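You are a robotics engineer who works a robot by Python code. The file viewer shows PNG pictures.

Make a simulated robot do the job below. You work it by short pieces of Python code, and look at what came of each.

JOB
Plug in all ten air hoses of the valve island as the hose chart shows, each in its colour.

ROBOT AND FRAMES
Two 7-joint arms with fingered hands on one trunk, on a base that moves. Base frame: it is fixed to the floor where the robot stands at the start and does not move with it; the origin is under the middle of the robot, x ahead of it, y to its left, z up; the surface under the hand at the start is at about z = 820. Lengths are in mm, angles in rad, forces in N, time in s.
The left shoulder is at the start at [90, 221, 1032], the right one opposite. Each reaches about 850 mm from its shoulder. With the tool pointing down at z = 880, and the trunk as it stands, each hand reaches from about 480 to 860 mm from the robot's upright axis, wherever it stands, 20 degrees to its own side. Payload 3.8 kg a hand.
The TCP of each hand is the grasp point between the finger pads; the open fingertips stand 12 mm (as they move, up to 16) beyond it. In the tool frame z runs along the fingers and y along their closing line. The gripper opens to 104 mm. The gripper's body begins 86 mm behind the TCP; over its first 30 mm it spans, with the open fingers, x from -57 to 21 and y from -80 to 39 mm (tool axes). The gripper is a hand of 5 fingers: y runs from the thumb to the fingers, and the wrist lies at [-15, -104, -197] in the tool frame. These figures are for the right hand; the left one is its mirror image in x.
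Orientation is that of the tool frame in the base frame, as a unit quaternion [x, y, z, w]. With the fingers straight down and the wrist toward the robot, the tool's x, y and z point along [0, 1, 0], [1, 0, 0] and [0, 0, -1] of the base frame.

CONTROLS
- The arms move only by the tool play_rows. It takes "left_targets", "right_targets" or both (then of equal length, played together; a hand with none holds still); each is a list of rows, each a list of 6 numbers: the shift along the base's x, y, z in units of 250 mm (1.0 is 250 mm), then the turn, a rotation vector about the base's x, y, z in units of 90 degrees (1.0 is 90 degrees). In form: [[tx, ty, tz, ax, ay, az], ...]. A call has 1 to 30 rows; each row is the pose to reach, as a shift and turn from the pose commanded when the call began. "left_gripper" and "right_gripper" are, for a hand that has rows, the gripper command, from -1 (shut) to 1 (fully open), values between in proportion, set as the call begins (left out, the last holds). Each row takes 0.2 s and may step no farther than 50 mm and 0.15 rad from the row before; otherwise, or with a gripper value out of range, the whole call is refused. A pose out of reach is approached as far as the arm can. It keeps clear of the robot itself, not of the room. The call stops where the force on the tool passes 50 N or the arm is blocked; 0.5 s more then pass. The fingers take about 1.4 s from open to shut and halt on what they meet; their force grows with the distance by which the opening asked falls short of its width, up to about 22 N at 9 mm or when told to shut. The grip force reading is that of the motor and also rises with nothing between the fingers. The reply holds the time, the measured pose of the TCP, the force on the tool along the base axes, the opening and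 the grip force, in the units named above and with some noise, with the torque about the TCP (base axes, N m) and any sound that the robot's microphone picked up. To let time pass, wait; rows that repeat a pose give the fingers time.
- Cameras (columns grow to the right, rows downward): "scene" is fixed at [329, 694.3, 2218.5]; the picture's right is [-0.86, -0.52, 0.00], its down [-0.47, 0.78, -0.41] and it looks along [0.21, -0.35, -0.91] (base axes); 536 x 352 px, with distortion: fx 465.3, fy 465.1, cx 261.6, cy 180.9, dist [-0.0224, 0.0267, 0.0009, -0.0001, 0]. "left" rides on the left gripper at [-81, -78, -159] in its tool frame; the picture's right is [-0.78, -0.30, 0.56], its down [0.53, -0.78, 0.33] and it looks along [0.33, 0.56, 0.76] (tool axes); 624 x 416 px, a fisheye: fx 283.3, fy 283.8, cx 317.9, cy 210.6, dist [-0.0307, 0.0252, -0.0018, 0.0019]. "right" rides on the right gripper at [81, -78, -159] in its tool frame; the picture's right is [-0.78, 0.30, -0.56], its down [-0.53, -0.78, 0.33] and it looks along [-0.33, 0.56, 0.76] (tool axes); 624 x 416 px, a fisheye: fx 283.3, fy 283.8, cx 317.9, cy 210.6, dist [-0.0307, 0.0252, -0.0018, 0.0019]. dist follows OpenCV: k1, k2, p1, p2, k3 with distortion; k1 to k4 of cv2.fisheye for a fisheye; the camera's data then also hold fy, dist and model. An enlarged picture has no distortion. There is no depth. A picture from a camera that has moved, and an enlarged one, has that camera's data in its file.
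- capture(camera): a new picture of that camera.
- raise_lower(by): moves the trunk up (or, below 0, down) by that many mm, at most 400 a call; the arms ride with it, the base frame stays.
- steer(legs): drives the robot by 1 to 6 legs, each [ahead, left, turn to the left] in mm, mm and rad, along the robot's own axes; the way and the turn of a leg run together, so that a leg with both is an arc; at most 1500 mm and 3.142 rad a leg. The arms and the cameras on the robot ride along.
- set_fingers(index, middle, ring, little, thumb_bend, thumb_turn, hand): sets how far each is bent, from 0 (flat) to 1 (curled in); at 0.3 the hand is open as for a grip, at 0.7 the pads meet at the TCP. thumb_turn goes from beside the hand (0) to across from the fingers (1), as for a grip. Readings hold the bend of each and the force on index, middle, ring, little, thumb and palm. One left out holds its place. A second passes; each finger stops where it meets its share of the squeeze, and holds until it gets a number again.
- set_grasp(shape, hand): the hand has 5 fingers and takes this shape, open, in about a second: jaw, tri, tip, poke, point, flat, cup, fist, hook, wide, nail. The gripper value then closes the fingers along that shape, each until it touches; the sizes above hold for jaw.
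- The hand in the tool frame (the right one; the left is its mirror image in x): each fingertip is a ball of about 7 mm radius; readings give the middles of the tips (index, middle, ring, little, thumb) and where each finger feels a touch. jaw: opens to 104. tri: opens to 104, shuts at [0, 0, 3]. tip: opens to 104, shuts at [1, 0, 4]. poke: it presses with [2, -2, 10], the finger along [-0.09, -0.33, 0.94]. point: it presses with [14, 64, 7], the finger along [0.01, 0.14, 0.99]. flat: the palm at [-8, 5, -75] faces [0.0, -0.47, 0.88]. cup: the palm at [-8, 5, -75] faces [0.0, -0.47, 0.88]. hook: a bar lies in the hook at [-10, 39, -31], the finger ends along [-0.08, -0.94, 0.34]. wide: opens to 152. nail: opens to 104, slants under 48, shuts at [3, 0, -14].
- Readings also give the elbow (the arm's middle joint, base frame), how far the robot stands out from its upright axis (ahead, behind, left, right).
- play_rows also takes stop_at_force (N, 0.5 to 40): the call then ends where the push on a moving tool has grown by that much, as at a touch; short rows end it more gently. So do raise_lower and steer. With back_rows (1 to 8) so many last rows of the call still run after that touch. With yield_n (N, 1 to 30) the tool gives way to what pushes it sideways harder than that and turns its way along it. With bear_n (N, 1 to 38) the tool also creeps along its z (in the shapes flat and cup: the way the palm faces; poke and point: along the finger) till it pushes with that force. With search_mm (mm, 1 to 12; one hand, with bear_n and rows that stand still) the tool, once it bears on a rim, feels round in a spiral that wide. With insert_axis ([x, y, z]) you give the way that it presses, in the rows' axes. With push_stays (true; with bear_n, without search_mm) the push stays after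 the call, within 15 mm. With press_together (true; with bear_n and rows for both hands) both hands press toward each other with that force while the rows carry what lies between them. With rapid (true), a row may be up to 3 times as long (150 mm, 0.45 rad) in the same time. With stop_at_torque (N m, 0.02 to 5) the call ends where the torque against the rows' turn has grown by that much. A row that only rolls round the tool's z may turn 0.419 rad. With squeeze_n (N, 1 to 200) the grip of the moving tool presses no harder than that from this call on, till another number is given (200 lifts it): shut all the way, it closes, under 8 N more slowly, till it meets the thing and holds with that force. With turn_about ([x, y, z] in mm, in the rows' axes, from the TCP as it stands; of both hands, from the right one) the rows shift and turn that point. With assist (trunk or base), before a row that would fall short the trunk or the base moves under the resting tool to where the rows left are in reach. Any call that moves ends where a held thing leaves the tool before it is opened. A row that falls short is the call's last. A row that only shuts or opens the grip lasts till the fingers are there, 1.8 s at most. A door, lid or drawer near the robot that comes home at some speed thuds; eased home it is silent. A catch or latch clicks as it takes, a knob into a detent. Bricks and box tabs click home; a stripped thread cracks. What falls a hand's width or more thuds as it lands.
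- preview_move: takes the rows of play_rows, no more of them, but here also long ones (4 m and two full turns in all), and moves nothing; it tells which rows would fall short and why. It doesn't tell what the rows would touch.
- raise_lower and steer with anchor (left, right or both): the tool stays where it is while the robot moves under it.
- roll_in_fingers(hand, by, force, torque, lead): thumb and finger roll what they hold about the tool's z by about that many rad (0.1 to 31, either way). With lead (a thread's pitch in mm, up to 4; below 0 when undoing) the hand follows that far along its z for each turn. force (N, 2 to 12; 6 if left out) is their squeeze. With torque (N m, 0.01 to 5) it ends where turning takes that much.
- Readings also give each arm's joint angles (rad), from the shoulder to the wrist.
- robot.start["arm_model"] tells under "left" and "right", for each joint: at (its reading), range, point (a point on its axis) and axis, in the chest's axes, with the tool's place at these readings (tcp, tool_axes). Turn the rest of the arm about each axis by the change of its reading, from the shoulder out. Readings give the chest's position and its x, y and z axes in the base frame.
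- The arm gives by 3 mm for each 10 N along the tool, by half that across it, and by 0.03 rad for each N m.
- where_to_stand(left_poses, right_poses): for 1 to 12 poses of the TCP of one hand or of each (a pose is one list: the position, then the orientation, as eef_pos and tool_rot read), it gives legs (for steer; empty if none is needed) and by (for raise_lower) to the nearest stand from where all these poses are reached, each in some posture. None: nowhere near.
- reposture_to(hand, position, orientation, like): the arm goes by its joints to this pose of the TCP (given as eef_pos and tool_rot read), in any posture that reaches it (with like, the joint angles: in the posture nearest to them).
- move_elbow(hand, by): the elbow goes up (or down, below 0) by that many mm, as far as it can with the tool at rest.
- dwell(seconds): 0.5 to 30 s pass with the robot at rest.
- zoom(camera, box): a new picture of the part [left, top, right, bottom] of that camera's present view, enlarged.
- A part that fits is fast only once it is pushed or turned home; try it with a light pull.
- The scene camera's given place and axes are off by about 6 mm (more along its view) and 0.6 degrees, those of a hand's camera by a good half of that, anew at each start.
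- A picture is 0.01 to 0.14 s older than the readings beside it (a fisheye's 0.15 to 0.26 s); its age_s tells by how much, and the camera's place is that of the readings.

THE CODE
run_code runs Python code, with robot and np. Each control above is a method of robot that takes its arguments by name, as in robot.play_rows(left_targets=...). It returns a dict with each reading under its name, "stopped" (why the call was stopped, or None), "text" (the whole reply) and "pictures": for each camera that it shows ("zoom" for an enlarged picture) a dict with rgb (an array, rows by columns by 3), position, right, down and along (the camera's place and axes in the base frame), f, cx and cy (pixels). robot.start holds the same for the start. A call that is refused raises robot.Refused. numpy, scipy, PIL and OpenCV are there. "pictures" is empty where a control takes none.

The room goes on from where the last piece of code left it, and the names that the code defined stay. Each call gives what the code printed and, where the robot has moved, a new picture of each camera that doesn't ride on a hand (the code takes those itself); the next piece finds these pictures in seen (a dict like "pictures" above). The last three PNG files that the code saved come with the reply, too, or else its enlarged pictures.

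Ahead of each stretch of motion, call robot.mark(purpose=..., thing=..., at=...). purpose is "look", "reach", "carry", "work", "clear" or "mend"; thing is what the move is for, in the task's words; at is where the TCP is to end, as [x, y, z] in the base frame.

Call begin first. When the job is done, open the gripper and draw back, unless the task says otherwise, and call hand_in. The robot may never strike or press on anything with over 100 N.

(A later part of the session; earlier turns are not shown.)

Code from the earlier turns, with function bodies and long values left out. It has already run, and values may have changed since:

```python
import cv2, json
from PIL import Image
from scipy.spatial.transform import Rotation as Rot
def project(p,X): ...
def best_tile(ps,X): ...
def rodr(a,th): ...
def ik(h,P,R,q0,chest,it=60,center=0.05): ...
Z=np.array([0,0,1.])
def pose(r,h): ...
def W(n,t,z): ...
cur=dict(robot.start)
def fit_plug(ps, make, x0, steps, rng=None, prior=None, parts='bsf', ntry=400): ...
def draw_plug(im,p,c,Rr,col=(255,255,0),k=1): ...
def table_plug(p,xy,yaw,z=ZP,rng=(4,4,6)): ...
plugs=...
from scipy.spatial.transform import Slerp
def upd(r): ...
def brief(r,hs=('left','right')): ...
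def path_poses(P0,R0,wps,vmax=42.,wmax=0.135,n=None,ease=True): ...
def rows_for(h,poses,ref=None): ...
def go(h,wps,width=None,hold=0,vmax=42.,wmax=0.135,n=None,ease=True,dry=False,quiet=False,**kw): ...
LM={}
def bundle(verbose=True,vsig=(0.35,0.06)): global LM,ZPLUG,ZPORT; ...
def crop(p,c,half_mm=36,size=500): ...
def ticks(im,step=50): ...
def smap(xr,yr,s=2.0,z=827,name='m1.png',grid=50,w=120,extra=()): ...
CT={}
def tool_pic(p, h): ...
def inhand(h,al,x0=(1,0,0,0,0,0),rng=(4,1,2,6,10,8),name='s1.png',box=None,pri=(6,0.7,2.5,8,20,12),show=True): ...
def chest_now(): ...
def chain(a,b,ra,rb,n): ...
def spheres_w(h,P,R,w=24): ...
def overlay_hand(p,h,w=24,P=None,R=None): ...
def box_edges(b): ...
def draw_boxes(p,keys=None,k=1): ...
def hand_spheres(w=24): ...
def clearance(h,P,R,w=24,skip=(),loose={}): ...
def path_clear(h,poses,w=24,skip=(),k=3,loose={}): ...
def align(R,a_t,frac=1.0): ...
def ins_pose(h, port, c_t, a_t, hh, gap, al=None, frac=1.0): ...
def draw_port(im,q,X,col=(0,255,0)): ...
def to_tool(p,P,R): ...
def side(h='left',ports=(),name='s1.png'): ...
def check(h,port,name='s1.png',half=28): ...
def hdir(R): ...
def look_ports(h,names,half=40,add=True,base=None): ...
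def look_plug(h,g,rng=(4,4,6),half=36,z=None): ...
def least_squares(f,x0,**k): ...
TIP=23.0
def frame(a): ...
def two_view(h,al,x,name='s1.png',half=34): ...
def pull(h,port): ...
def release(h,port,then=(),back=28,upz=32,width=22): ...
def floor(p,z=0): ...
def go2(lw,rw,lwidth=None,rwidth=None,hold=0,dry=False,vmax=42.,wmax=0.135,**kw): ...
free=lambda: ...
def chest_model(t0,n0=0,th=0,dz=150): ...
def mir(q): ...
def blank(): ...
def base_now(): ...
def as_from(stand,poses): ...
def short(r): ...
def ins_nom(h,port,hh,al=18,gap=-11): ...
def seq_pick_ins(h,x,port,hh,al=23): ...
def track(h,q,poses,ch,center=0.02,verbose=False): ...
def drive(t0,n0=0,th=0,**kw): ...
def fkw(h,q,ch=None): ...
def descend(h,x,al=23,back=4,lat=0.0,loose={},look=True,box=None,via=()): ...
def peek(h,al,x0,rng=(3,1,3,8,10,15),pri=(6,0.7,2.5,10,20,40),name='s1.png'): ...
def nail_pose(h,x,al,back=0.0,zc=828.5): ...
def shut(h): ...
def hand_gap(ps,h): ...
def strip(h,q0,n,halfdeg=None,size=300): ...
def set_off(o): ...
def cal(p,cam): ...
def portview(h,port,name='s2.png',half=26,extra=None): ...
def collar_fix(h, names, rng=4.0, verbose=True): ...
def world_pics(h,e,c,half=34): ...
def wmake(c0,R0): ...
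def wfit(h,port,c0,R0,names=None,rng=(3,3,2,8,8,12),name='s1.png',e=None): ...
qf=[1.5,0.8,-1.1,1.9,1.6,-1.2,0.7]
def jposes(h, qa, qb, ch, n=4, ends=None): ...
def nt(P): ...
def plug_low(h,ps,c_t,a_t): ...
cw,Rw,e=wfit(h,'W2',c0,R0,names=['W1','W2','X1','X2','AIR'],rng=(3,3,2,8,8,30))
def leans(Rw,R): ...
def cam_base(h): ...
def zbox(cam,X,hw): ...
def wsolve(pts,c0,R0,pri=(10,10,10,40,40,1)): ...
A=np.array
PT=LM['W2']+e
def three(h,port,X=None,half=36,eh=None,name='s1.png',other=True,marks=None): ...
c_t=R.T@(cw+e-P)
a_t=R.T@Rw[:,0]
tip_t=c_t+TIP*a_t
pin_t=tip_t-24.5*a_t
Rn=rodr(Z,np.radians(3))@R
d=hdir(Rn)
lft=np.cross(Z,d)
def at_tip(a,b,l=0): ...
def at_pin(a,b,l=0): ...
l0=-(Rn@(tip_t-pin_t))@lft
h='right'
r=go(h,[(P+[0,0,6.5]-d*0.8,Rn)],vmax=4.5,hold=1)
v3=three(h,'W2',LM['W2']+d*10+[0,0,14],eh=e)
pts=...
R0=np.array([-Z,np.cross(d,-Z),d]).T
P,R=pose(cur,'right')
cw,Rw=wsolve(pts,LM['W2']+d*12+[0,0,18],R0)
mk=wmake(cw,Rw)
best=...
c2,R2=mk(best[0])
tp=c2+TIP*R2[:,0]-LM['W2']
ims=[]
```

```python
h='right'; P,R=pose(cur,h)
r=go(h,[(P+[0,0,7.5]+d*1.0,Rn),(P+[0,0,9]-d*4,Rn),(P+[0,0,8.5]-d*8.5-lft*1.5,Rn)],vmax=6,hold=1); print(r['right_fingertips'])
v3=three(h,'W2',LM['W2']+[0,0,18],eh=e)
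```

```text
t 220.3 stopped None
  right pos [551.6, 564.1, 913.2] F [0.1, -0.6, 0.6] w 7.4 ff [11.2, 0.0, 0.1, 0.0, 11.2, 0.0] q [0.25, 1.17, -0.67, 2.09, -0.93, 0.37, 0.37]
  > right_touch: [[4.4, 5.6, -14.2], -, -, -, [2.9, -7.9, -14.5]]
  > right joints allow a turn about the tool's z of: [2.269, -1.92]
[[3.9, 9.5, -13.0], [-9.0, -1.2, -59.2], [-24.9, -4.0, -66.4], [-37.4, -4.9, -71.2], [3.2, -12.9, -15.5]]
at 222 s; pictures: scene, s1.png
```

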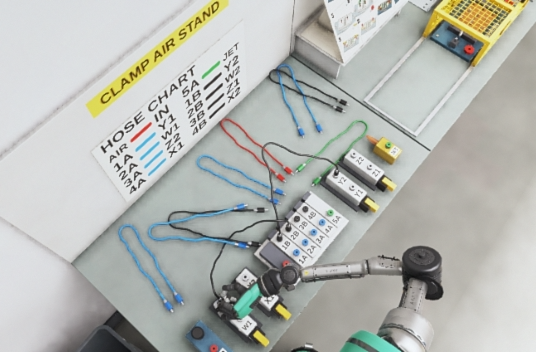

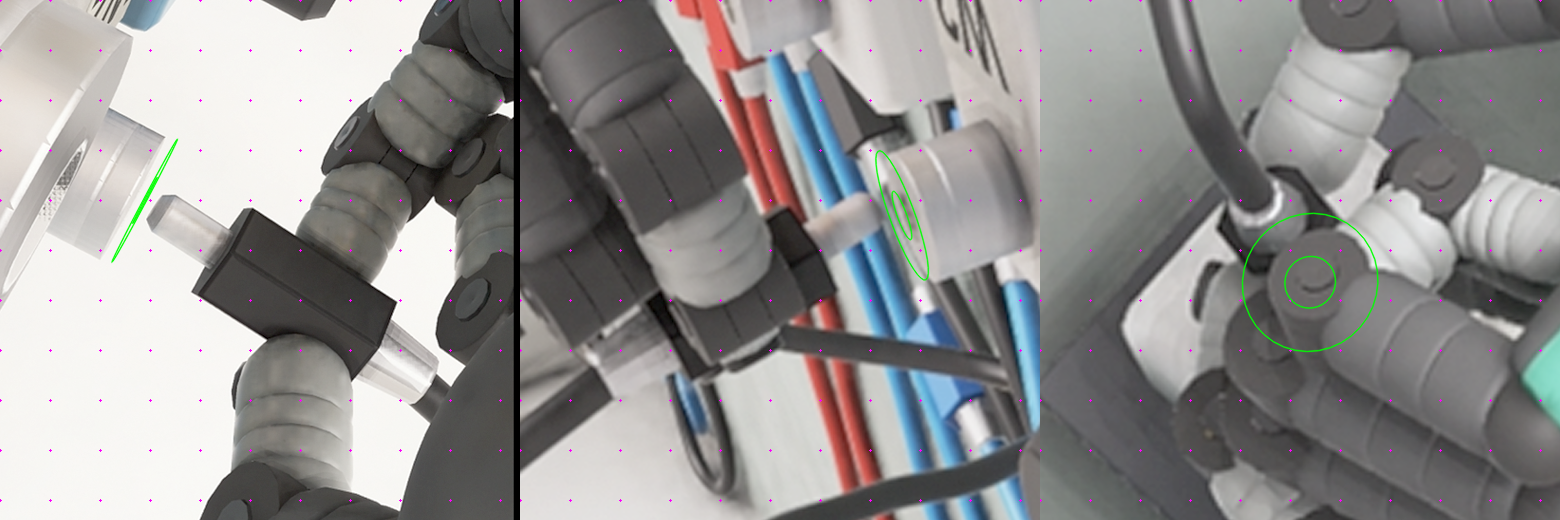

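```python
h='right'; P,R=pose(cur,h)
P1=P+d*3.0+lft*0.9+[0,0,-2.5]; P2=P1-d*1.5+[0,0,-7]
robot.mark(purpose='work',thing='black hose plug into W2',at=[float(v) for v in P2])
r=go(h,[(P1,Rn),(P2,Rn)],vmax=3.0,stop_at_force=5); print(r['right_fingertips'])
v3=three(h,'W2',LM['W2']+[0,0,18],eh=e)
```

```text
t 224.6 stopped stopped in row 6 (right hand): the force on the tool changed by as much as was asked; the commanded pose now lies on the row's line, as far along as the tool got
  right pos [554.4, 566.0, 906.2] F [0.6, -0.9, -0.1] w 7.3 ff [15.6, 0.0, 0.1, 0.0, 15.4, 0.0] q [0.26, 1.15, -0.69, 2.07, -0.95, 0.37, 0.37]
  > right_touch: [[3.4, 6.1, -14.3], -, -, -, [1.9, -7.9, -15.2]]
  > right joints allow a turn about the tool's z of: [2.269, -1.92]
  > stopped in row 6 (right hand): the force on the tool changed by as much as was asked; the commanded pose now lies on the row's line, as far along as the tool got
[[4.0, 9.9, -13.4], [-9.0, -1.2, -59.2], [-24.9, -4.0, -66.4], [-37.4, -4.9, -71.2], [1.6, -12.9, -14.7]]
at 227 s; pictures: scene, s1.png
```

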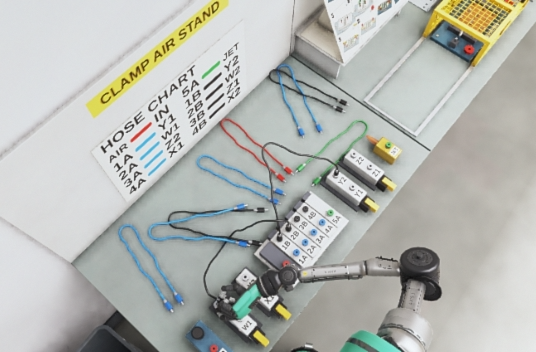

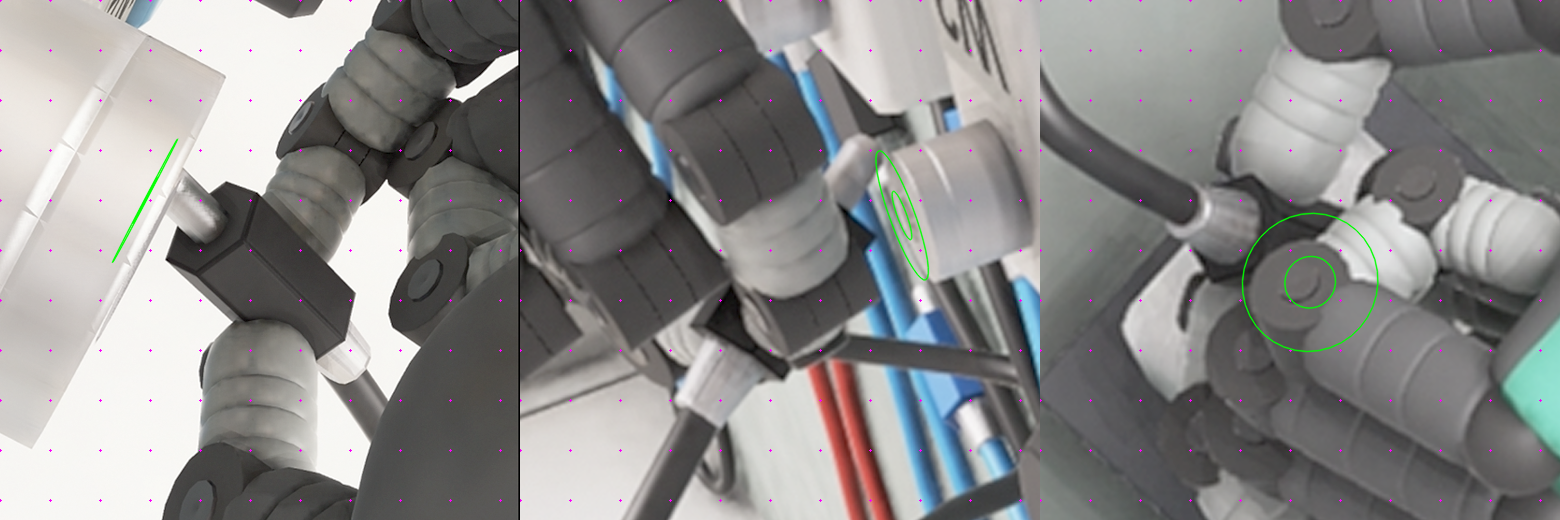

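```python
h='right'; P,R=pose(cur,h)
Rn=rodr(Z,np.radians(3))@Rn; d=hdir(Rn); lft=np.cross(Z,d); pin_t=np.array([3.5,-1.5,-14.8])
wps=[at_pin(15,25,-1),at_pin(30,22,-1.5),at_pin(33,11.5,-1.5),at_pin(26,11.3,-1.4),at_pin(20.5,13.0,-1.2),at_pin(15,15.0,-1),at_pin(11,17,-1),at_pin(10,20.5,-1)]
print(path_clear(h,wps+[at_pin(0,13,0)],w=24))
if min(c[0] for c in path_clear(h,wps+[at_pin(0,13,0)],w=24))>0:
    robot.mark(purpose='mend',thing='stand the black plug upright against the collar of W2',at=[float(v) for v in wps[-1][0]])
    ps=path_poses(P,R,wps[:3],vmax=11,ease=False); ps+=path_poses(*ps[-1],wps[3:],vmax=4.5)
    r=upd(robot.play_rows(right_targets=rows_for(h,ps+[ps[-1]]))); brief(r,[h])
    v3=three(h,'W2',LM['W2']+d*10+[0,0,14],eh=e)
```

```text
[(0.3, 'isl', 'cam', 8), (5.4, 'X', 'cam', 2), (6.5, 'cW2', 'idx', 8)]
t 229.8 stopped None
  right pos [560.3, 567.0, 905.6] F [0.8, -0.4, 0.6] w 4.9 ff [7.3, 0.0, 0.0, 0.0, 7.3, 0.0] q [0.29, 1.11, -0.69, 2.02, -0.93, 0.46, 0.33]
  > right_touch: [[3.4, 6.1, -14.2], -, -, -, [4.4, -7.8, -15.2]]
  > right joints allow a turn about the tool's z of: [2.443, -1.92]
at 231 s; pictures: scene, s1.png
```

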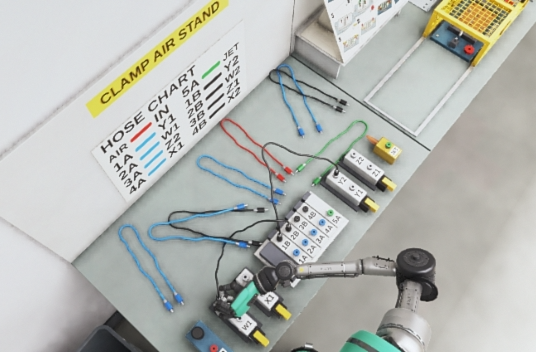

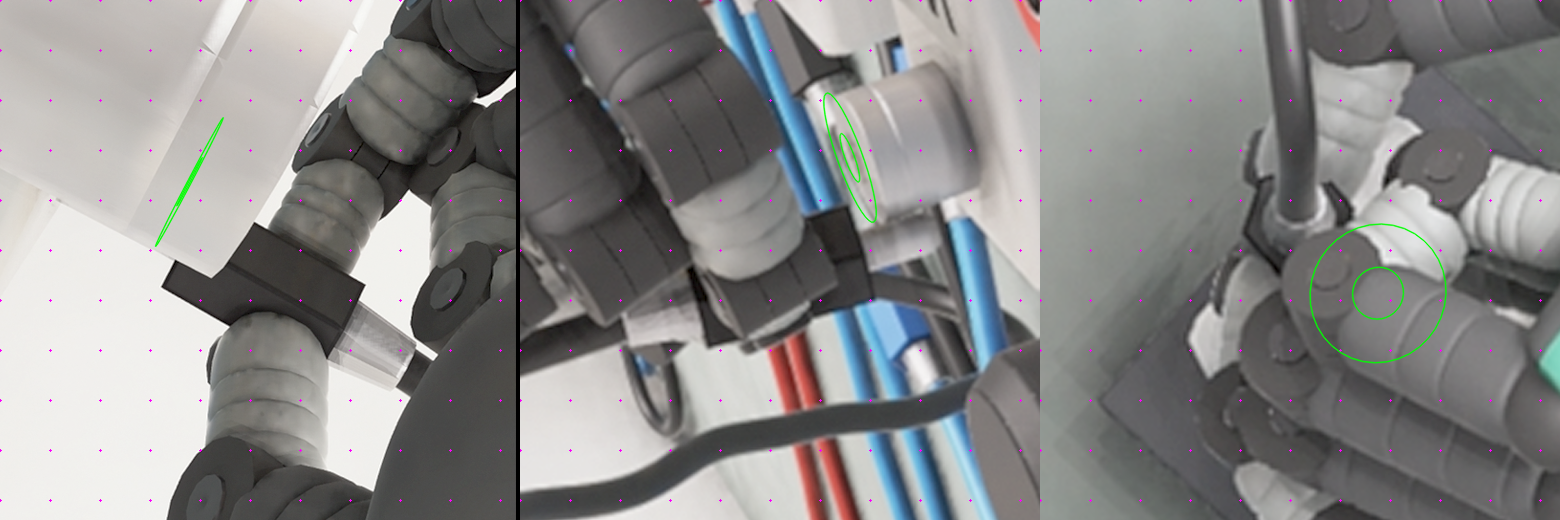

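```python
v3[1]['position']=v3[1]['position']+[0,0,1.5]
pts=[(v3[0],(-12,0,0),A([346,324])),(v3[0],(-22,0,0),A([408,365])),
     (v3[1],(TIP,0,0),A([420,232])),(v3[1],(12,0,0),A([344,252])),(v3[1],(-12,0,0),A([176,298])),(v3[1],(-22,0,0),A([105,320])),
     (v3[2],(-22,0,0),A([262,212]))]
P,R=pose(cur,'right'); cw,Rw=wsolve(pts,LM['W2']+d*12+[0,0,16],R0)
tp=cw+TIP*Rw[:,0]-LM['W2']; print('lean',leans(Rw,R),'tip-port d,lat,z',tp@d,tp@lft,tp[2])
e2=collar_fix('right',['X1','X2','W1','AIR'],rng=4)
vv=dict(v3[0]); vv['position']=vv['position']+e-e2
# hex edges seen by the hand camera, with the left and scene points as the depth
def joint(pts,pic,c0,R0,w=0.0015,rolls=(0,20,40),parts='bf'):
    mk=wmake(c0,R0); best=None
    def pr(x):
        c,Rr=mk(x); return w*sum(((project(p,c+Rr@A(m,float))-uv)**2).sum()/25 for p,m,uv in pts)
    for r0 in rolls:
        xw,s=fit_plug([pic],mk,[0,0,0,0,0,r0],[.7,.7,.7,2,2,4],rng=(2,2,2,4,4,10),prior=pr,ntry=200,parts=parts)
        if best is None or s>best[1]: best=(xw,s)
    return mk(best[0])+(best[1],)
c2,R2,s=joint(pts[2:],vv,cw,Rw); tp=c2+TIP*R2[:,0]-LM['W2']; print(s,'lean',leans(R2,R),tp@d,tp@lft,tp[2])
ims=[]
for q in (vv,v3[1],v3[2]):
    im=(255*(q['rgb']/255.)**0.6).astype(np.uint8); draw_plug(im,q,c2,R2); draw_port(im,q,LM['W2']); ims.append(im)
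Image.fromarray(np.hstack(ims)).save('s1.png')
```

```text
res [-0.7 -0.6 -0.2 -1.8 -0.   0.1 -0.6  0.2 -0.9 -0.4 -0.5 -1.7 -2.4 -2.1]
lean (np.float64(-5.9), np.float64(-6.6)) tip-port d,lat,z 14.11708136190583 1.7714512106717233 -6.334075020620617
ports appear shifted by [0.84 1.24 0.89] {'X1': np.float64(0.78), 'X2': np.float64(0.86), 'W1': np.float64(0.81), 'AIR': np.float64(0.64)}
0.3485707410484162 lean (np.float64(-4.5), np.float64(-4.9)) 13.69611594143892 0.22776314677655513 -6.679568145803614
at 231 s; pictures: s1.png
```

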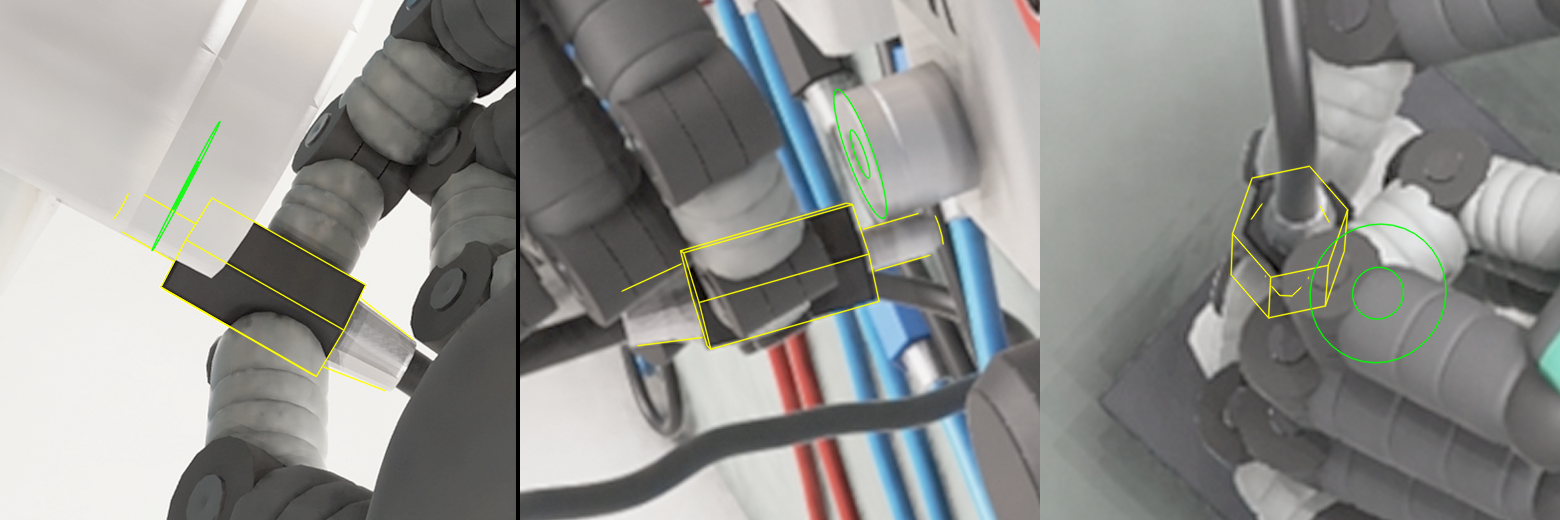

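```python
h='right'; P,R=pose(cur,h); Rb=rodr(Z,np.radians(-2))@Rn; sl=Slerp([0,1],Rot.from_matrix([Rn,Rb])); pinw=P+Rn@pin_t
steps=[(0.3,4.5),(0.3,8.3),(-1,8.5),(-3.2,7.6),(-5.2,6.0),(-7.2,4.9),(-9,3.9),(-10.3,3.0),(-11,2.0),(-11,2.0)]
ps=[]
for i,(a,b) in enumerate(steps):
    Ri=sl(min(1,i/8)).as_matrix(); ps.append((pinw+d*a+Z*b-Ri@pin_t,Ri))
robot.mark(purpose='work',thing='black hose plug into W2',at=[float(v) for v in ps[-1][0]])
r=upd(robot.play_rows(right_targets=rows_for(h,ps))); brief(r,[h])
v3=three(h,'W2',LM['W2']+[0,0,16],eh=e2)
```

```text
t 232.6 stopped None
  right pos [549.9, 565.4, 908.6] F [0.8, 0.6, 5.1] w 6.1 ff [17.3, 0.0, 0.1, 0.1, 17.2, 0.0] q [0.23, 1.16, -0.65, 2.08, -0.9, 0.4, 0.32]
  > right_touch: [[5.0, 5.8, -14.1], -, -, -, [2.1, -6.0, -16.2]]
  > right joints allow a turn about the tool's z of: [2.269, -1.92]
at 233 s; pictures: scene, s1.png
```

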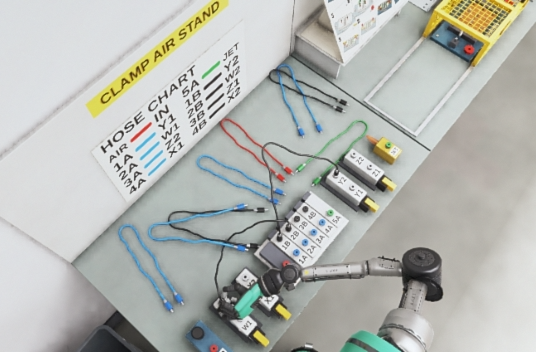

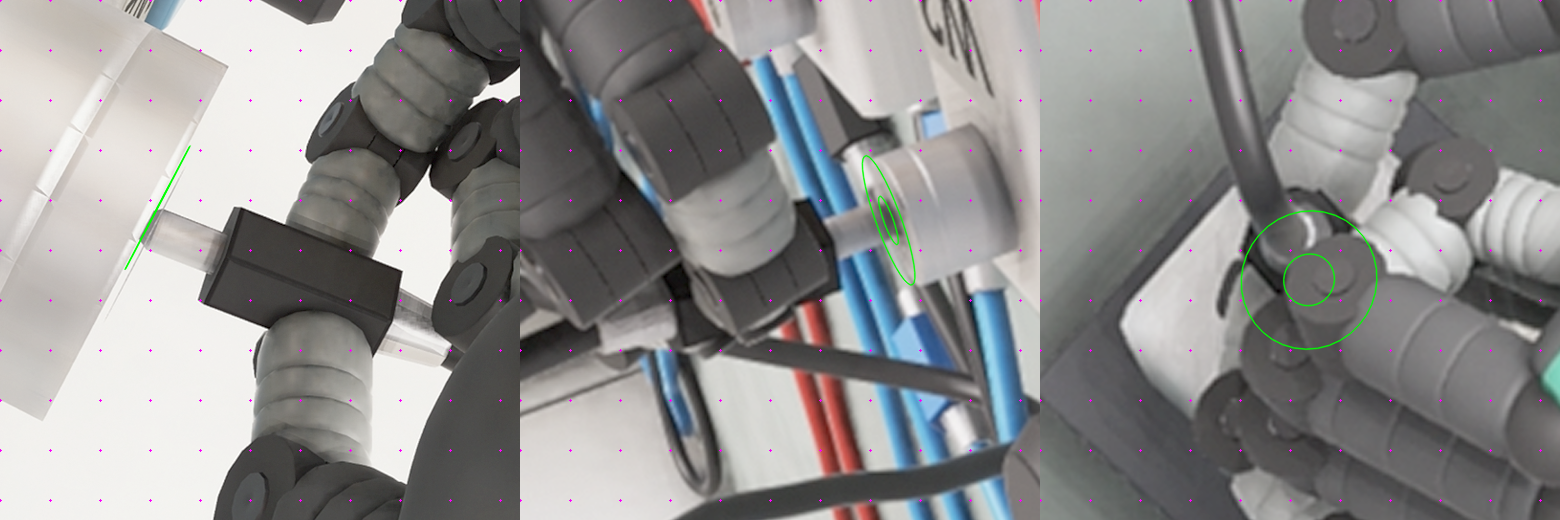

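```python
e3=collar_fix('right',['X1','X2','W1','AIR'],rng=3)
X=LM['W2']+[0,0,4]; pr=zbox('right',X,30); pr['position']=pr['position']-e3; pl=zbox('left',X,52); pl['position']=pl['position']+[0,0,1.5]
vs=[crop(pr,X,14,560),crop(pl,X,14,560)]; ims=[]
for q in vs:
    im=ticks((255*(q['rgb']/255.)**0.9).astype(np.uint8)); u,w=project(q,LM['W2']); cv2.drawMarker(im,(int(u),int(w)),(0,255,0),cv2.MARKER_CROSS,14,1); ims.append(im)
    for a in (d,lft): 
        u2,w2=project(q,LM['W2']+a*3); print((u2-u)/3,(w2-w)/3)
    print(u,w)
Image.fromarray(np.hstack(ims)).save('s1.png')
```

```text
ports appear shifted by [0.7  1.05 0.42] {'X1': np.float64(0.87), 'X2': np.float64(0.93), 'W1': np.float64(0.87), 'AIR': np.float64(1.0)}
-4.111271562319151 7.779260388791158
8.344320298946647 -15.90317612592232
208.8869567485387 243.16913285547628
6.954872504081095 18.747929347666172
3.286688093805045 -1.9305724865940117
354.7460121151264 252.32670894254773
at 233 s; pictures: s1.png
```

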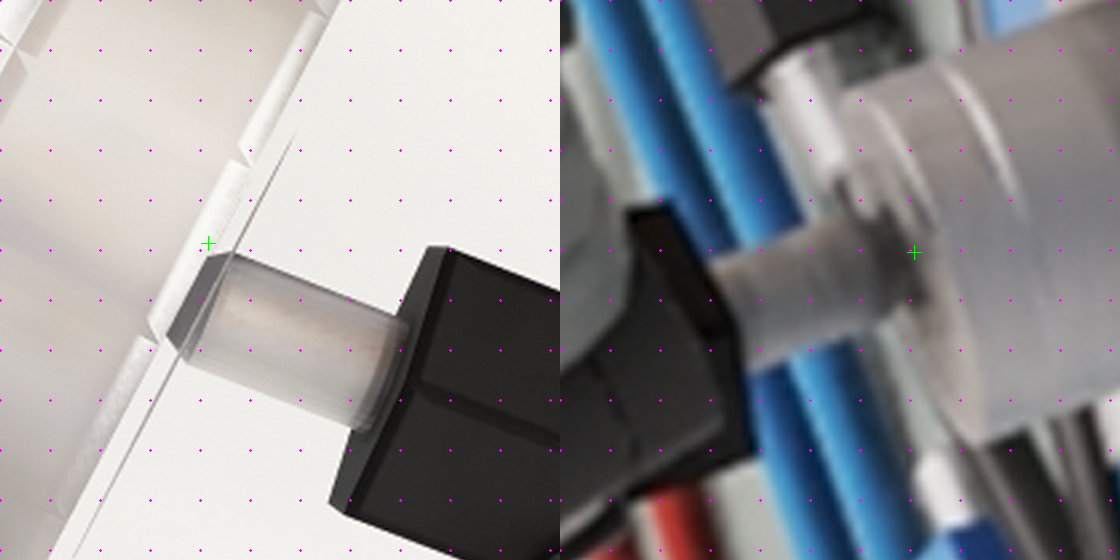

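```python
h='right'; P,R=pose(cur,h); d=hdir(R); lft=np.cross(Z,d); piv=P+R@pin_t
Q=rodr(d,np.radians(5)); R2=Q@R; P2=piv+lft*1.0-d*0.3+Q@(P-piv); print(clearance(h,P2-[0,0,11],R2,w=24)[:3])
r=go(h,[(P2,R2)],n=4,hold=2,bear_n=3,insert_axis=[0,0,-1]); print(r['right_fingertips'])
v3=three(h,'W2',LM['W2']+[0,0,16],eh=e3)
```

```text
[(6.9, 'cW2', 'thumb'), (8.3, 'isl', 'cam'), (11.7, 'X', 'cam')]
t 234.3 stopped None
  right pos [549.5, 564.9, 908.8] F [0.3, -1.0, 4.3] w 5.5 ff [18.3, 0.0, 0.1, 0.0, 19.4, 0.0] q [0.17, 1.12, -0.59, 2.05, -0.8, 0.45, 0.26]
  > left_mean force: [-0.05, 0.03, -0.14]
  > right_mean force: [0.98, -0.79, 3.65]
  > right_touch: [[3.7, 5.5, -13.7], -, -, -, [2.4, -7.5, -16.0]]
  > right joints allow a turn about the tool's z of: [2.269, -1.92]
[[3.8, 8.6, -14.5], [-9.0, -1.2, -59.2], [-24.9, -4.0, -66.4], [-37.4, -4.9, -71.2], [2.0, -10.6, -16.1]]
at 234 s; pictures: scene, s1.png
```

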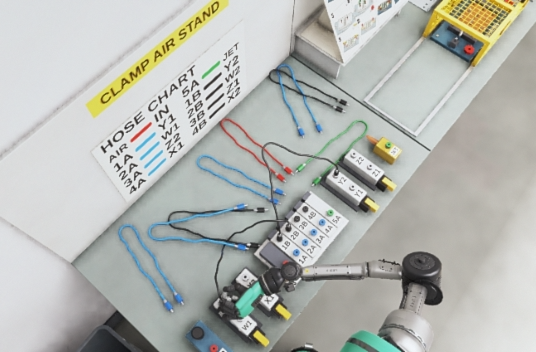

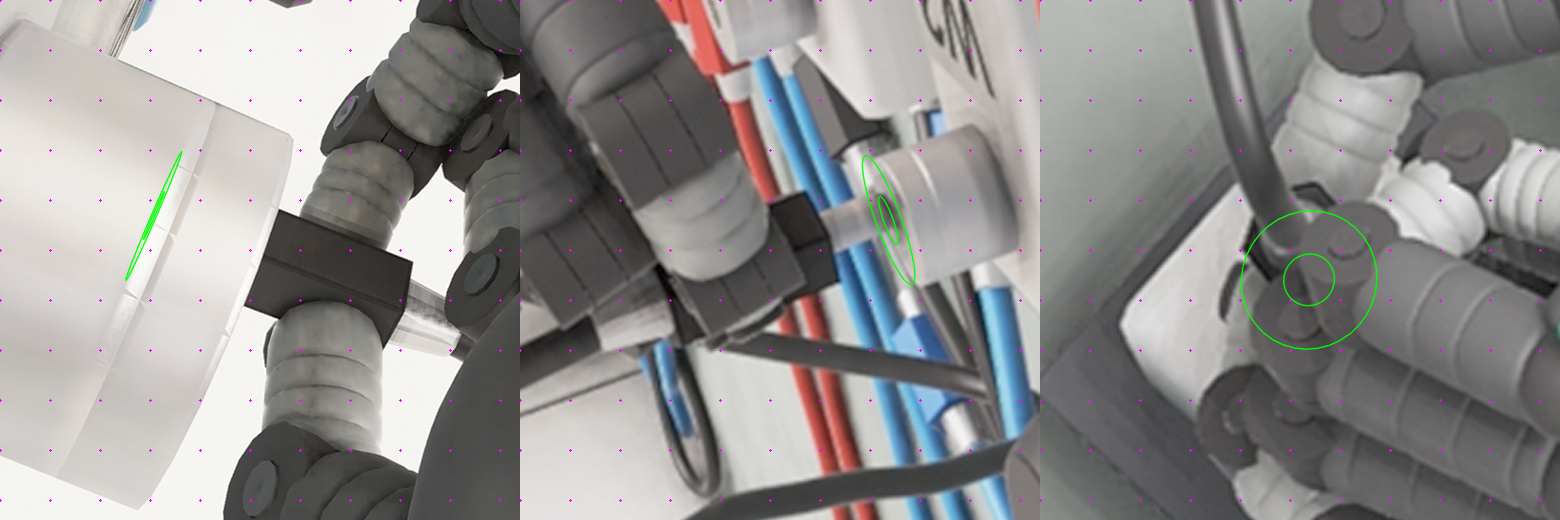

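```python
e4=collar_fix('right',['X1','X2','W1','AIR'],rng=3)
vv=dict(v3[0]); vv['position']=vv['position']+e3-e4; v3[1]['position']=v3[1]['position']+[0,0,1.5]
X=LM['W2']+[0,0,4]; pl=zbox('left',X,52); pl['position']=pl['position']+[0,0,1.5]; ql=crop(pl,X,14,520)
pts=[(v3[1],(12,0,0),A([306,236])),(v3[1],(-12,0,0),A([146,300])),(v3[1],(-22,0,0),A([80,328]))]
c2,R2_,s=joint(pts,vv,LM['W2']+[0,0,23],R0); P,R=pose(cur,'right'); tp=c2+TIP*R2_[:,0]-LM['W2']; print(s,'lean',leans(R2_,R),tp@d,tp@lft,tp[2])
ims=[]
for q in (vv,ql,v3[2]):
    im=(255*(q['rgb']/255.)**0.7).astype(np.uint8); draw_plug(im,q,c2,R2_); ims.append(im)
Image.fromarray(np.hstack(ims)).save('s1.png')
```

```text
ports appear shifted by [0.68 2.12 1.09] {'X1': np.float64(0.85), 'X2': np.float64(0.85), 'W1': np.float64(0.9), 'AIR': np.float64(0.99)}
0.35300291103926745 lean (np.float64(2.7), np.float64(3.0)) -1.8269348226271638 -1.5999669036906483 -0.2917460260465532
at 234 s; pictures: s1.png
```

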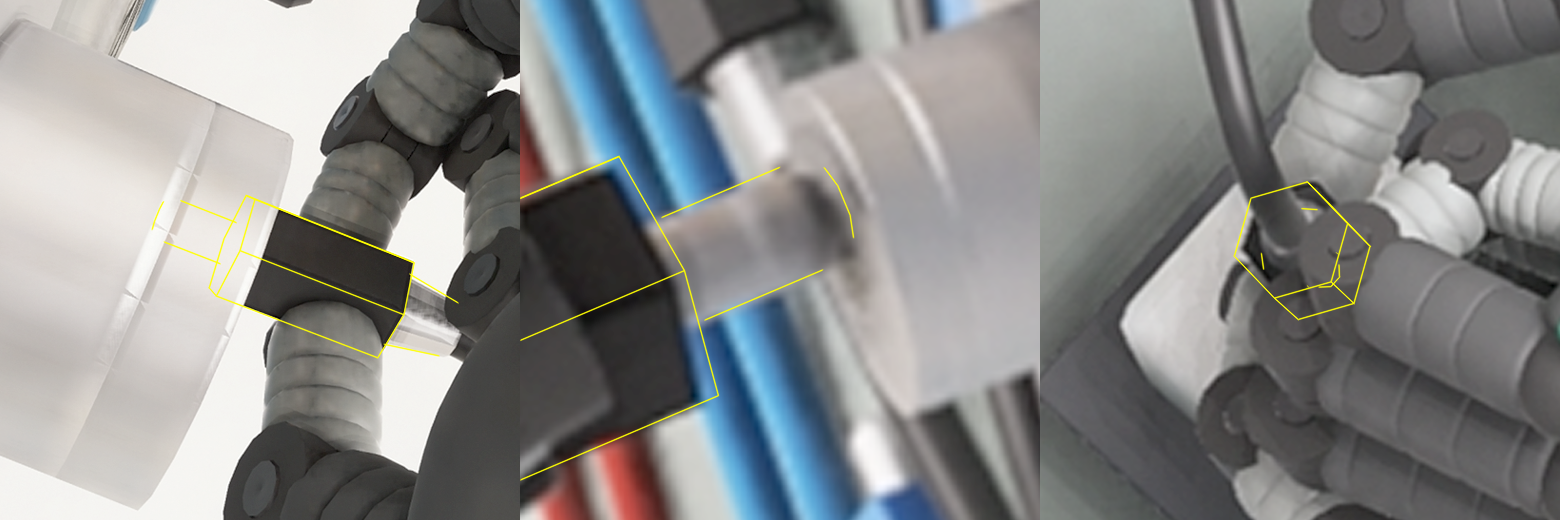

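```python
h='right'; P,R=pose(cur,h); piv=P+R@pin_t
Q=rodr(d,np.radians(2))@rodr(lft,-np.radians(2)); R2=Q@R; P2=piv+lft*1.3+d*1.3+Q@(P-piv); print(clearance(h,P2-[0,0,11],R2,w=24)[:3])
r=go(h,[(P2,R2)],n=3,hold=2,bear_n=4,insert_axis=[0,0,-1]); print(r['right_fingertips'])
v3=three(h,'W2',LM['W2']+[0,0,16],eh=e4)
```

```text
[(6.6, 'cW2', 'thumb'), (9.5, 'X', 'cam'), (9.8, 'islbase', 'cam')]
t 235.9 stopped None
  right pos [550.8, 564.5, 907.9] F [0.5, -1.0, 4.1] w 5.9 ff [14.1, 0.0, 0.0, 0.0, 15.1, 0.0] q [0.11, 1.07, -0.53, 2.02, -0.75, 0.49, 0.18]
  > left_mean force: [-0.14, 0.07, -0.14]
  > right_mean force: [0.72, -1.55, 2.03]
  > right_touch: [[5.0, 6.2, -14.2], -, -, -, [3.1, -7.8, -16.4]]
  > right joints allow a turn about the tool's z of: [2.269, -1.92]
[[4.2, 8.3, -14.0], [-9.0, -1.2, -59.2], [-24.9, -4.0, -66.4], [-37.4, -4.9, -71.2], [3.5, -10.3, -15.4]]
at 236 s; pictures: scene, s1.png
```

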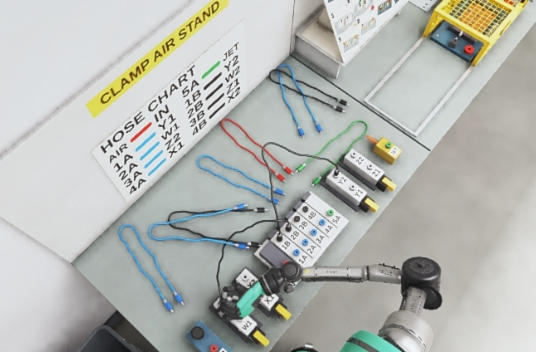

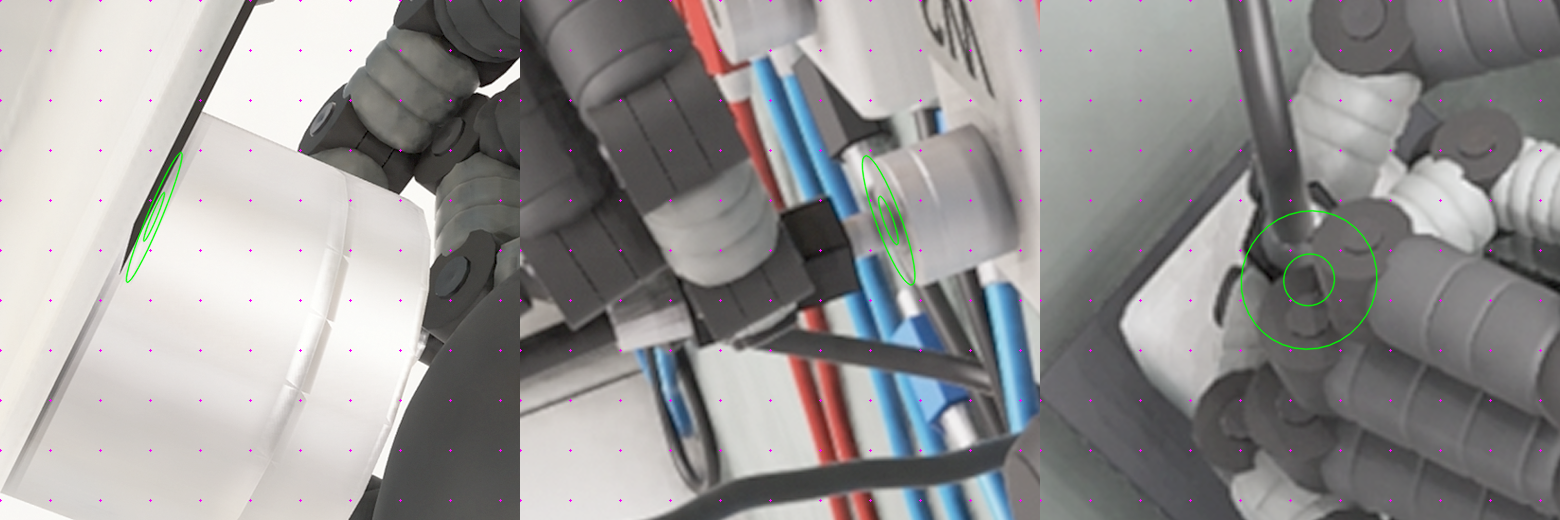

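```python
h='right'; P,R=pose(cur,h)
robot.mark(purpose='work',thing='press black hose plug home in W2',at=[float(v) for v in P+[0,0,-10]])
r=go(h,[(P-lft*0.6,R)],n=1,hold=4,bear_n=26,insert_axis=[0,0,-1]); print(r['right_fingertips'])
v3=three(h,'W2',LM['W2']+[0,0,16],eh=e4)
```

```text
t 237.2 stopped None
  right pos [549.7, 564.5, 897.2] F [1.6, -1.4, 17.7] w 5.8 ff [18.1, 0.1, 0.1, 0.1, 19.5, 0.1] q [0.1, 1.04, -0.54, 1.98, -0.75, 0.51, 0.14]
  > left_mean force: [-0.01, 0.07, 0.0]
  > right_mean force: [0.63, -1.41, 11.27]
  > right_touch: [[4.0, 6.5, -14.3], -, -, -, [1.8, -8.4, -16.8]]
  > right joints allow a turn about the tool's z of: [2.443, -1.92]
  > heard: snap
[[4.2, 8.3, -14.0], [-9.0, -1.2, -59.2], [-24.9, -4.0, -66.4], [-37.4, -4.9, -71.2], [1.2, -11.1, -16.3]]
at 237 s; pictures: scene, s1.png
```

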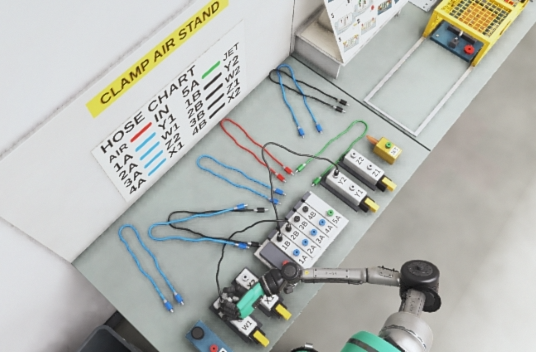

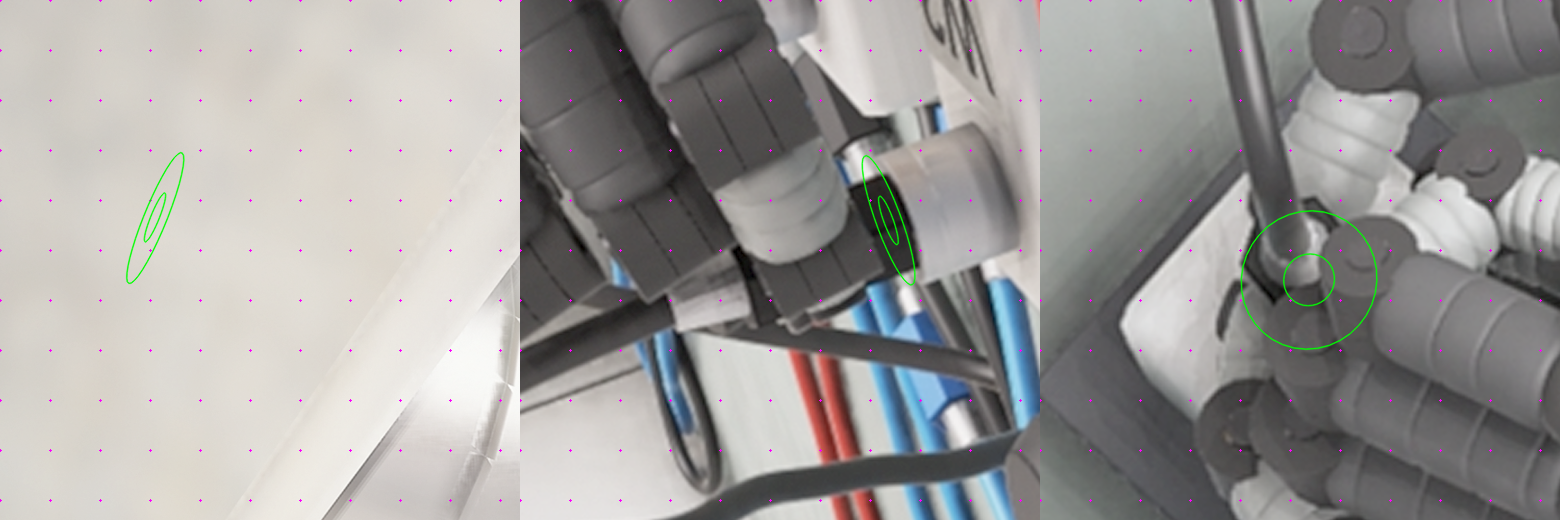

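```python
r=upd(robot.mark(purpose='work',thing='light pull on the plug in W2',at=[float(v) for v in np.array(cur['right_eef_pos'])+[0,0,5]]) and cur or cur) if False else None
def pull(h,port,n=5):
    robot.mark(purpose='work',thing='light pull on the plug in '+port,at=[float(v) for v in np.array(cur[h+'_eef_pos'])+[0,0,5]])
    r=upd(robot.play_rows(**{h+'_targets':[[0,0,0,0,0,0]]*n},bear_n=5,insert_axis=[0,0,1])); brief(r,[h]); return r
r=pull('right','W2')
ts,im=smap((380,920),(-280,720),1.2); print(im.shape)
```

```text
t 238.7 stopped None
  right pos [550.8, 565.0, 903.2] F [-0.3, 0.0, -6.8] w 5.5 ff [18.4, 0.1, 0.0, 0.1, 18.7, 0.0] q [0.1, 1.05, -0.53, 2.0, -0.75, 0.5, 0.16]
  > left_mean force: [-0.02, -0.26, -0.21]
  > right_mean force: [0.39, -0.91, -2.92]
  > right_touch: [[4.1, 6.9, -14.4], -, -, -, [3.0, -8.1, -15.7]]
  > right joints allow a turn about the tool's z of: [2.269, -1.92]
(648, 1200, 3)
at 239 s; pictures: scene, m1.png
```

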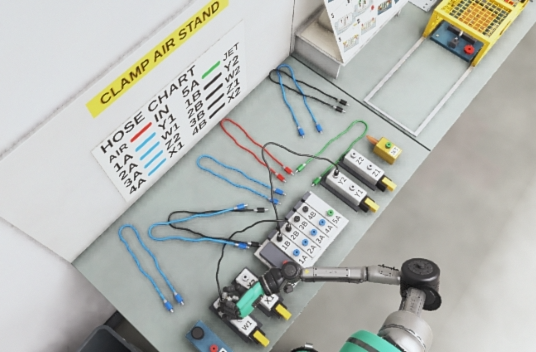

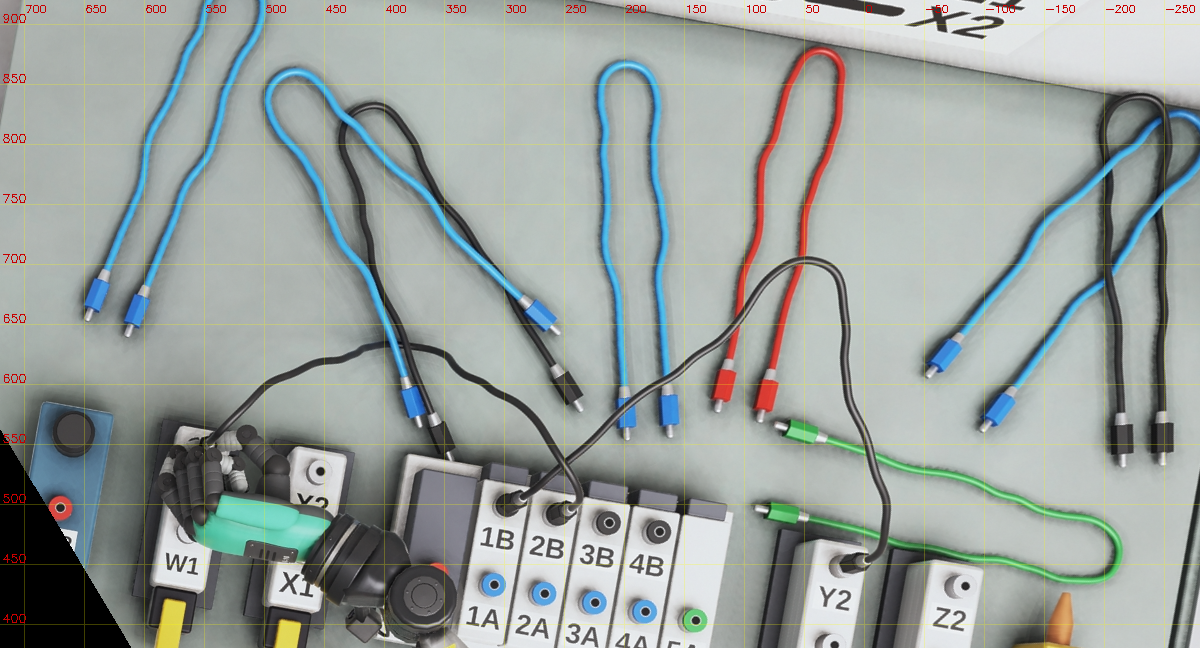

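```python
ts2,im=smap((520,760),(170,450),3.4,w=90)
pl=zbox('left',A([600,370,850.]),52); Image.fromarray(pl['rgb']).save('s1.png')
```

```text
at 239 s; pictures: m1.png, s1.png
```

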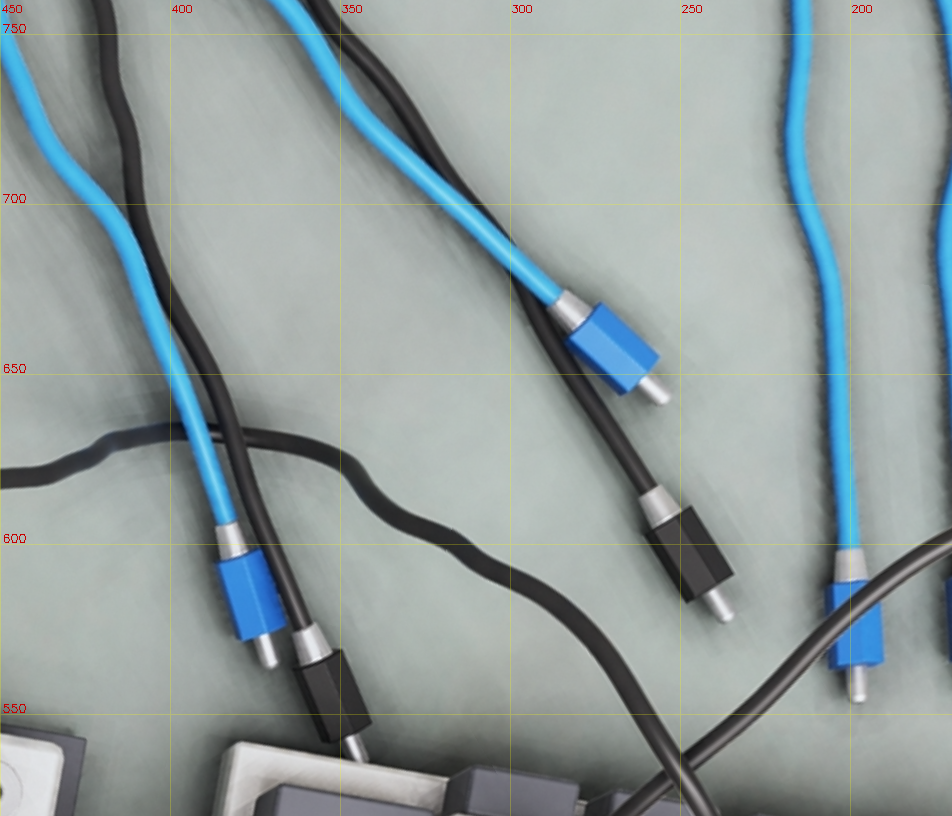

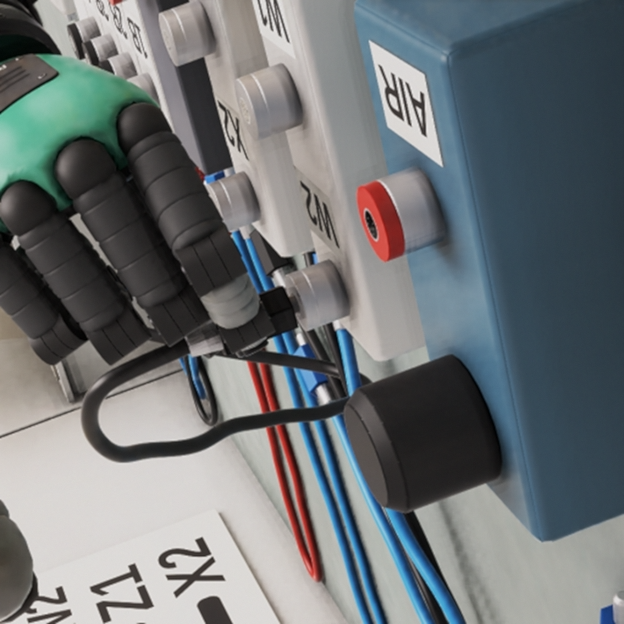

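```python
def measure(ts,guess):
    ims=[]
    for n,g in guess.items():
        x,s,im=table_plug(best_tile(ts,[g[0],g[1],827]),g[:2],g[2],z=ZPLUG,rng=(4,4,8)); plugs[n]=x; print(n,x.round(1),'n,t',nt(np.r_[x[:2],0])[:2],'score %.2f'%s); ims.append(cv2.resize(im,(240,240)))
    Image.fromarray(np.hstack(ims)).save('s1.png')
measure(ts2,{'K2b':(597,247,213),'B2b':(657,270,226),'B2a':(585,376,196),'K2a':(555,352,203),'B3a':(577,199,184)})
def stand_scan(h,poses,seeds,t0s,n0s=(0,30),ths=(0,),dzs=(150,),top=8):
    out=[]
    for t0 in t0s:
        for n0 in n0s:
            for th in ths:
                for dz in dzs:
                    ch=chest_model(t0,n0,th,dz); ms=[]
                    for (P_,R_),sd in zip(poses,seeds):
                        q,e_,m,pts_=ik(h,P_,R_,sd,ch,it=40); ms.append(round(min(m,q[3]-0.25) if e_<2 else -e_/100,2))
                    out.append((min(ms),t0,n0,th,dz,ms))
    out.sort(reverse=True)
    for o in out[:top]: print([float(v) for v in o[:5]],[float(v) for v in o[5]])
    return out
qi=[-0.08,1.16,-0.38,2.18,-0.98,0.26,0.46]
o=stand_scan('right',[nail_pose('right',plugs['K2b'],21,back=3),ins_nom('right','3B',18)],[qf,qi],range(150,560,80),(0,40),(0,20,40),(0,150),top=14)
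```

```text
K2b [597.1 247.3 212.8] n,t [547, 344] score 0.41
B2b [657.4 270.3 228.5] n,t [602, 377] score 0.33
B2a [585.  375.8 195.5] n,t [513, 469] score 0.31
K2a [554.8 352.1 202.4] n,t [488, 441] score 0.34
B3a [576.5 198.9 183.7] n,t [535, 293] score 0.28
[0.31, 550.0, 40.0, 20.0, 150.0] [0.31, 0.31]
[0.26, 550.0, 0.0, 40.0, 150.0] [0.37, 0.26]
[0.24, 470.0, 0.0, 20.0, 150.0] [0.25, 0.24]
[0.22, 550.0, 0.0, 20.0, 150.0] [0.22, 0.39]
[0.21, 470.0, 0.0, 40.0, 150.0] [0.4, 0.21]
[0.18, 550.0, 0.0, 40.0, 0.0] [0.24, 0.18]
[0.17, 390.0, 0.0, 20.0, 150.0] [0.18, 0.17]
[0.16, 470.0, 40.0, 20.0, 150.0] [0.35, 0.16]
[0.15, 550.0, 40.0, 40.0, 150.0] [0.5, 0.15]
[0.15, 550.0, 40.0, 40.0, 0.0] [0.32, 0.15]
[0.13, 150.0, 40.0, 40.0, 150.0] [0.44, 0.13]
[0.12, 470.0, 40.0, 40.0, 150.0] [0.5, 0.12]
[0.09, 310.0, 40.0, 20.0, 150.0] [0.36, 0.09]
[0.08, 550.0, 0.0, 0.0, 0.0] [0.08, 0.1]
at 239 s; pictures: s1.png
```

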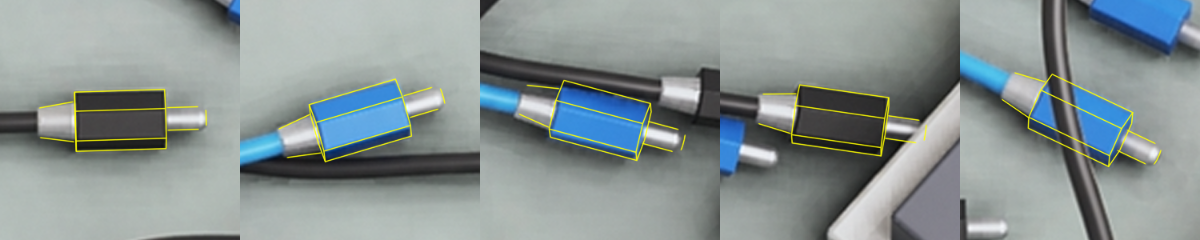

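```python
pl=zbox('left',W(520,330,980),70); pr=zbox('right',W(520,330,980),100); ps_=zbox('scene',W(520,330,1000),85)
ims=[ticks(cv2.resize(p['rgb'],None,fx=1,fy=1).copy()) for p in (pl,ps_)]
Image.fromarray(ims[0]).save('s1.png'); Image.fromarray(ims[1]).save('s2.png')
ch=chest_model(550,20,20,150); Pg,Rg=nail_pose('right',plugs['K2b'],21,back=3); q,e_,m,pts_=ik('right',Pg,Rg,qf,ch); print(q.round(2),[nt(p) for p in pts_],'cam',nt(Pg+Rg@CT['right'][0]))
```

```text
[ 1.32  0.84 -1.66  0.88  2.1  -1.71 -1.87] [[107, 420, 1198], [131, 355, 1198], [205, 312, 1178], [389, 238, 1123], [490, 248, 1082], [679, 325, 993], [645, 339, 952]] cam [585, 275, 992]
at 239 s; pictures: s1.png, s2.png
```

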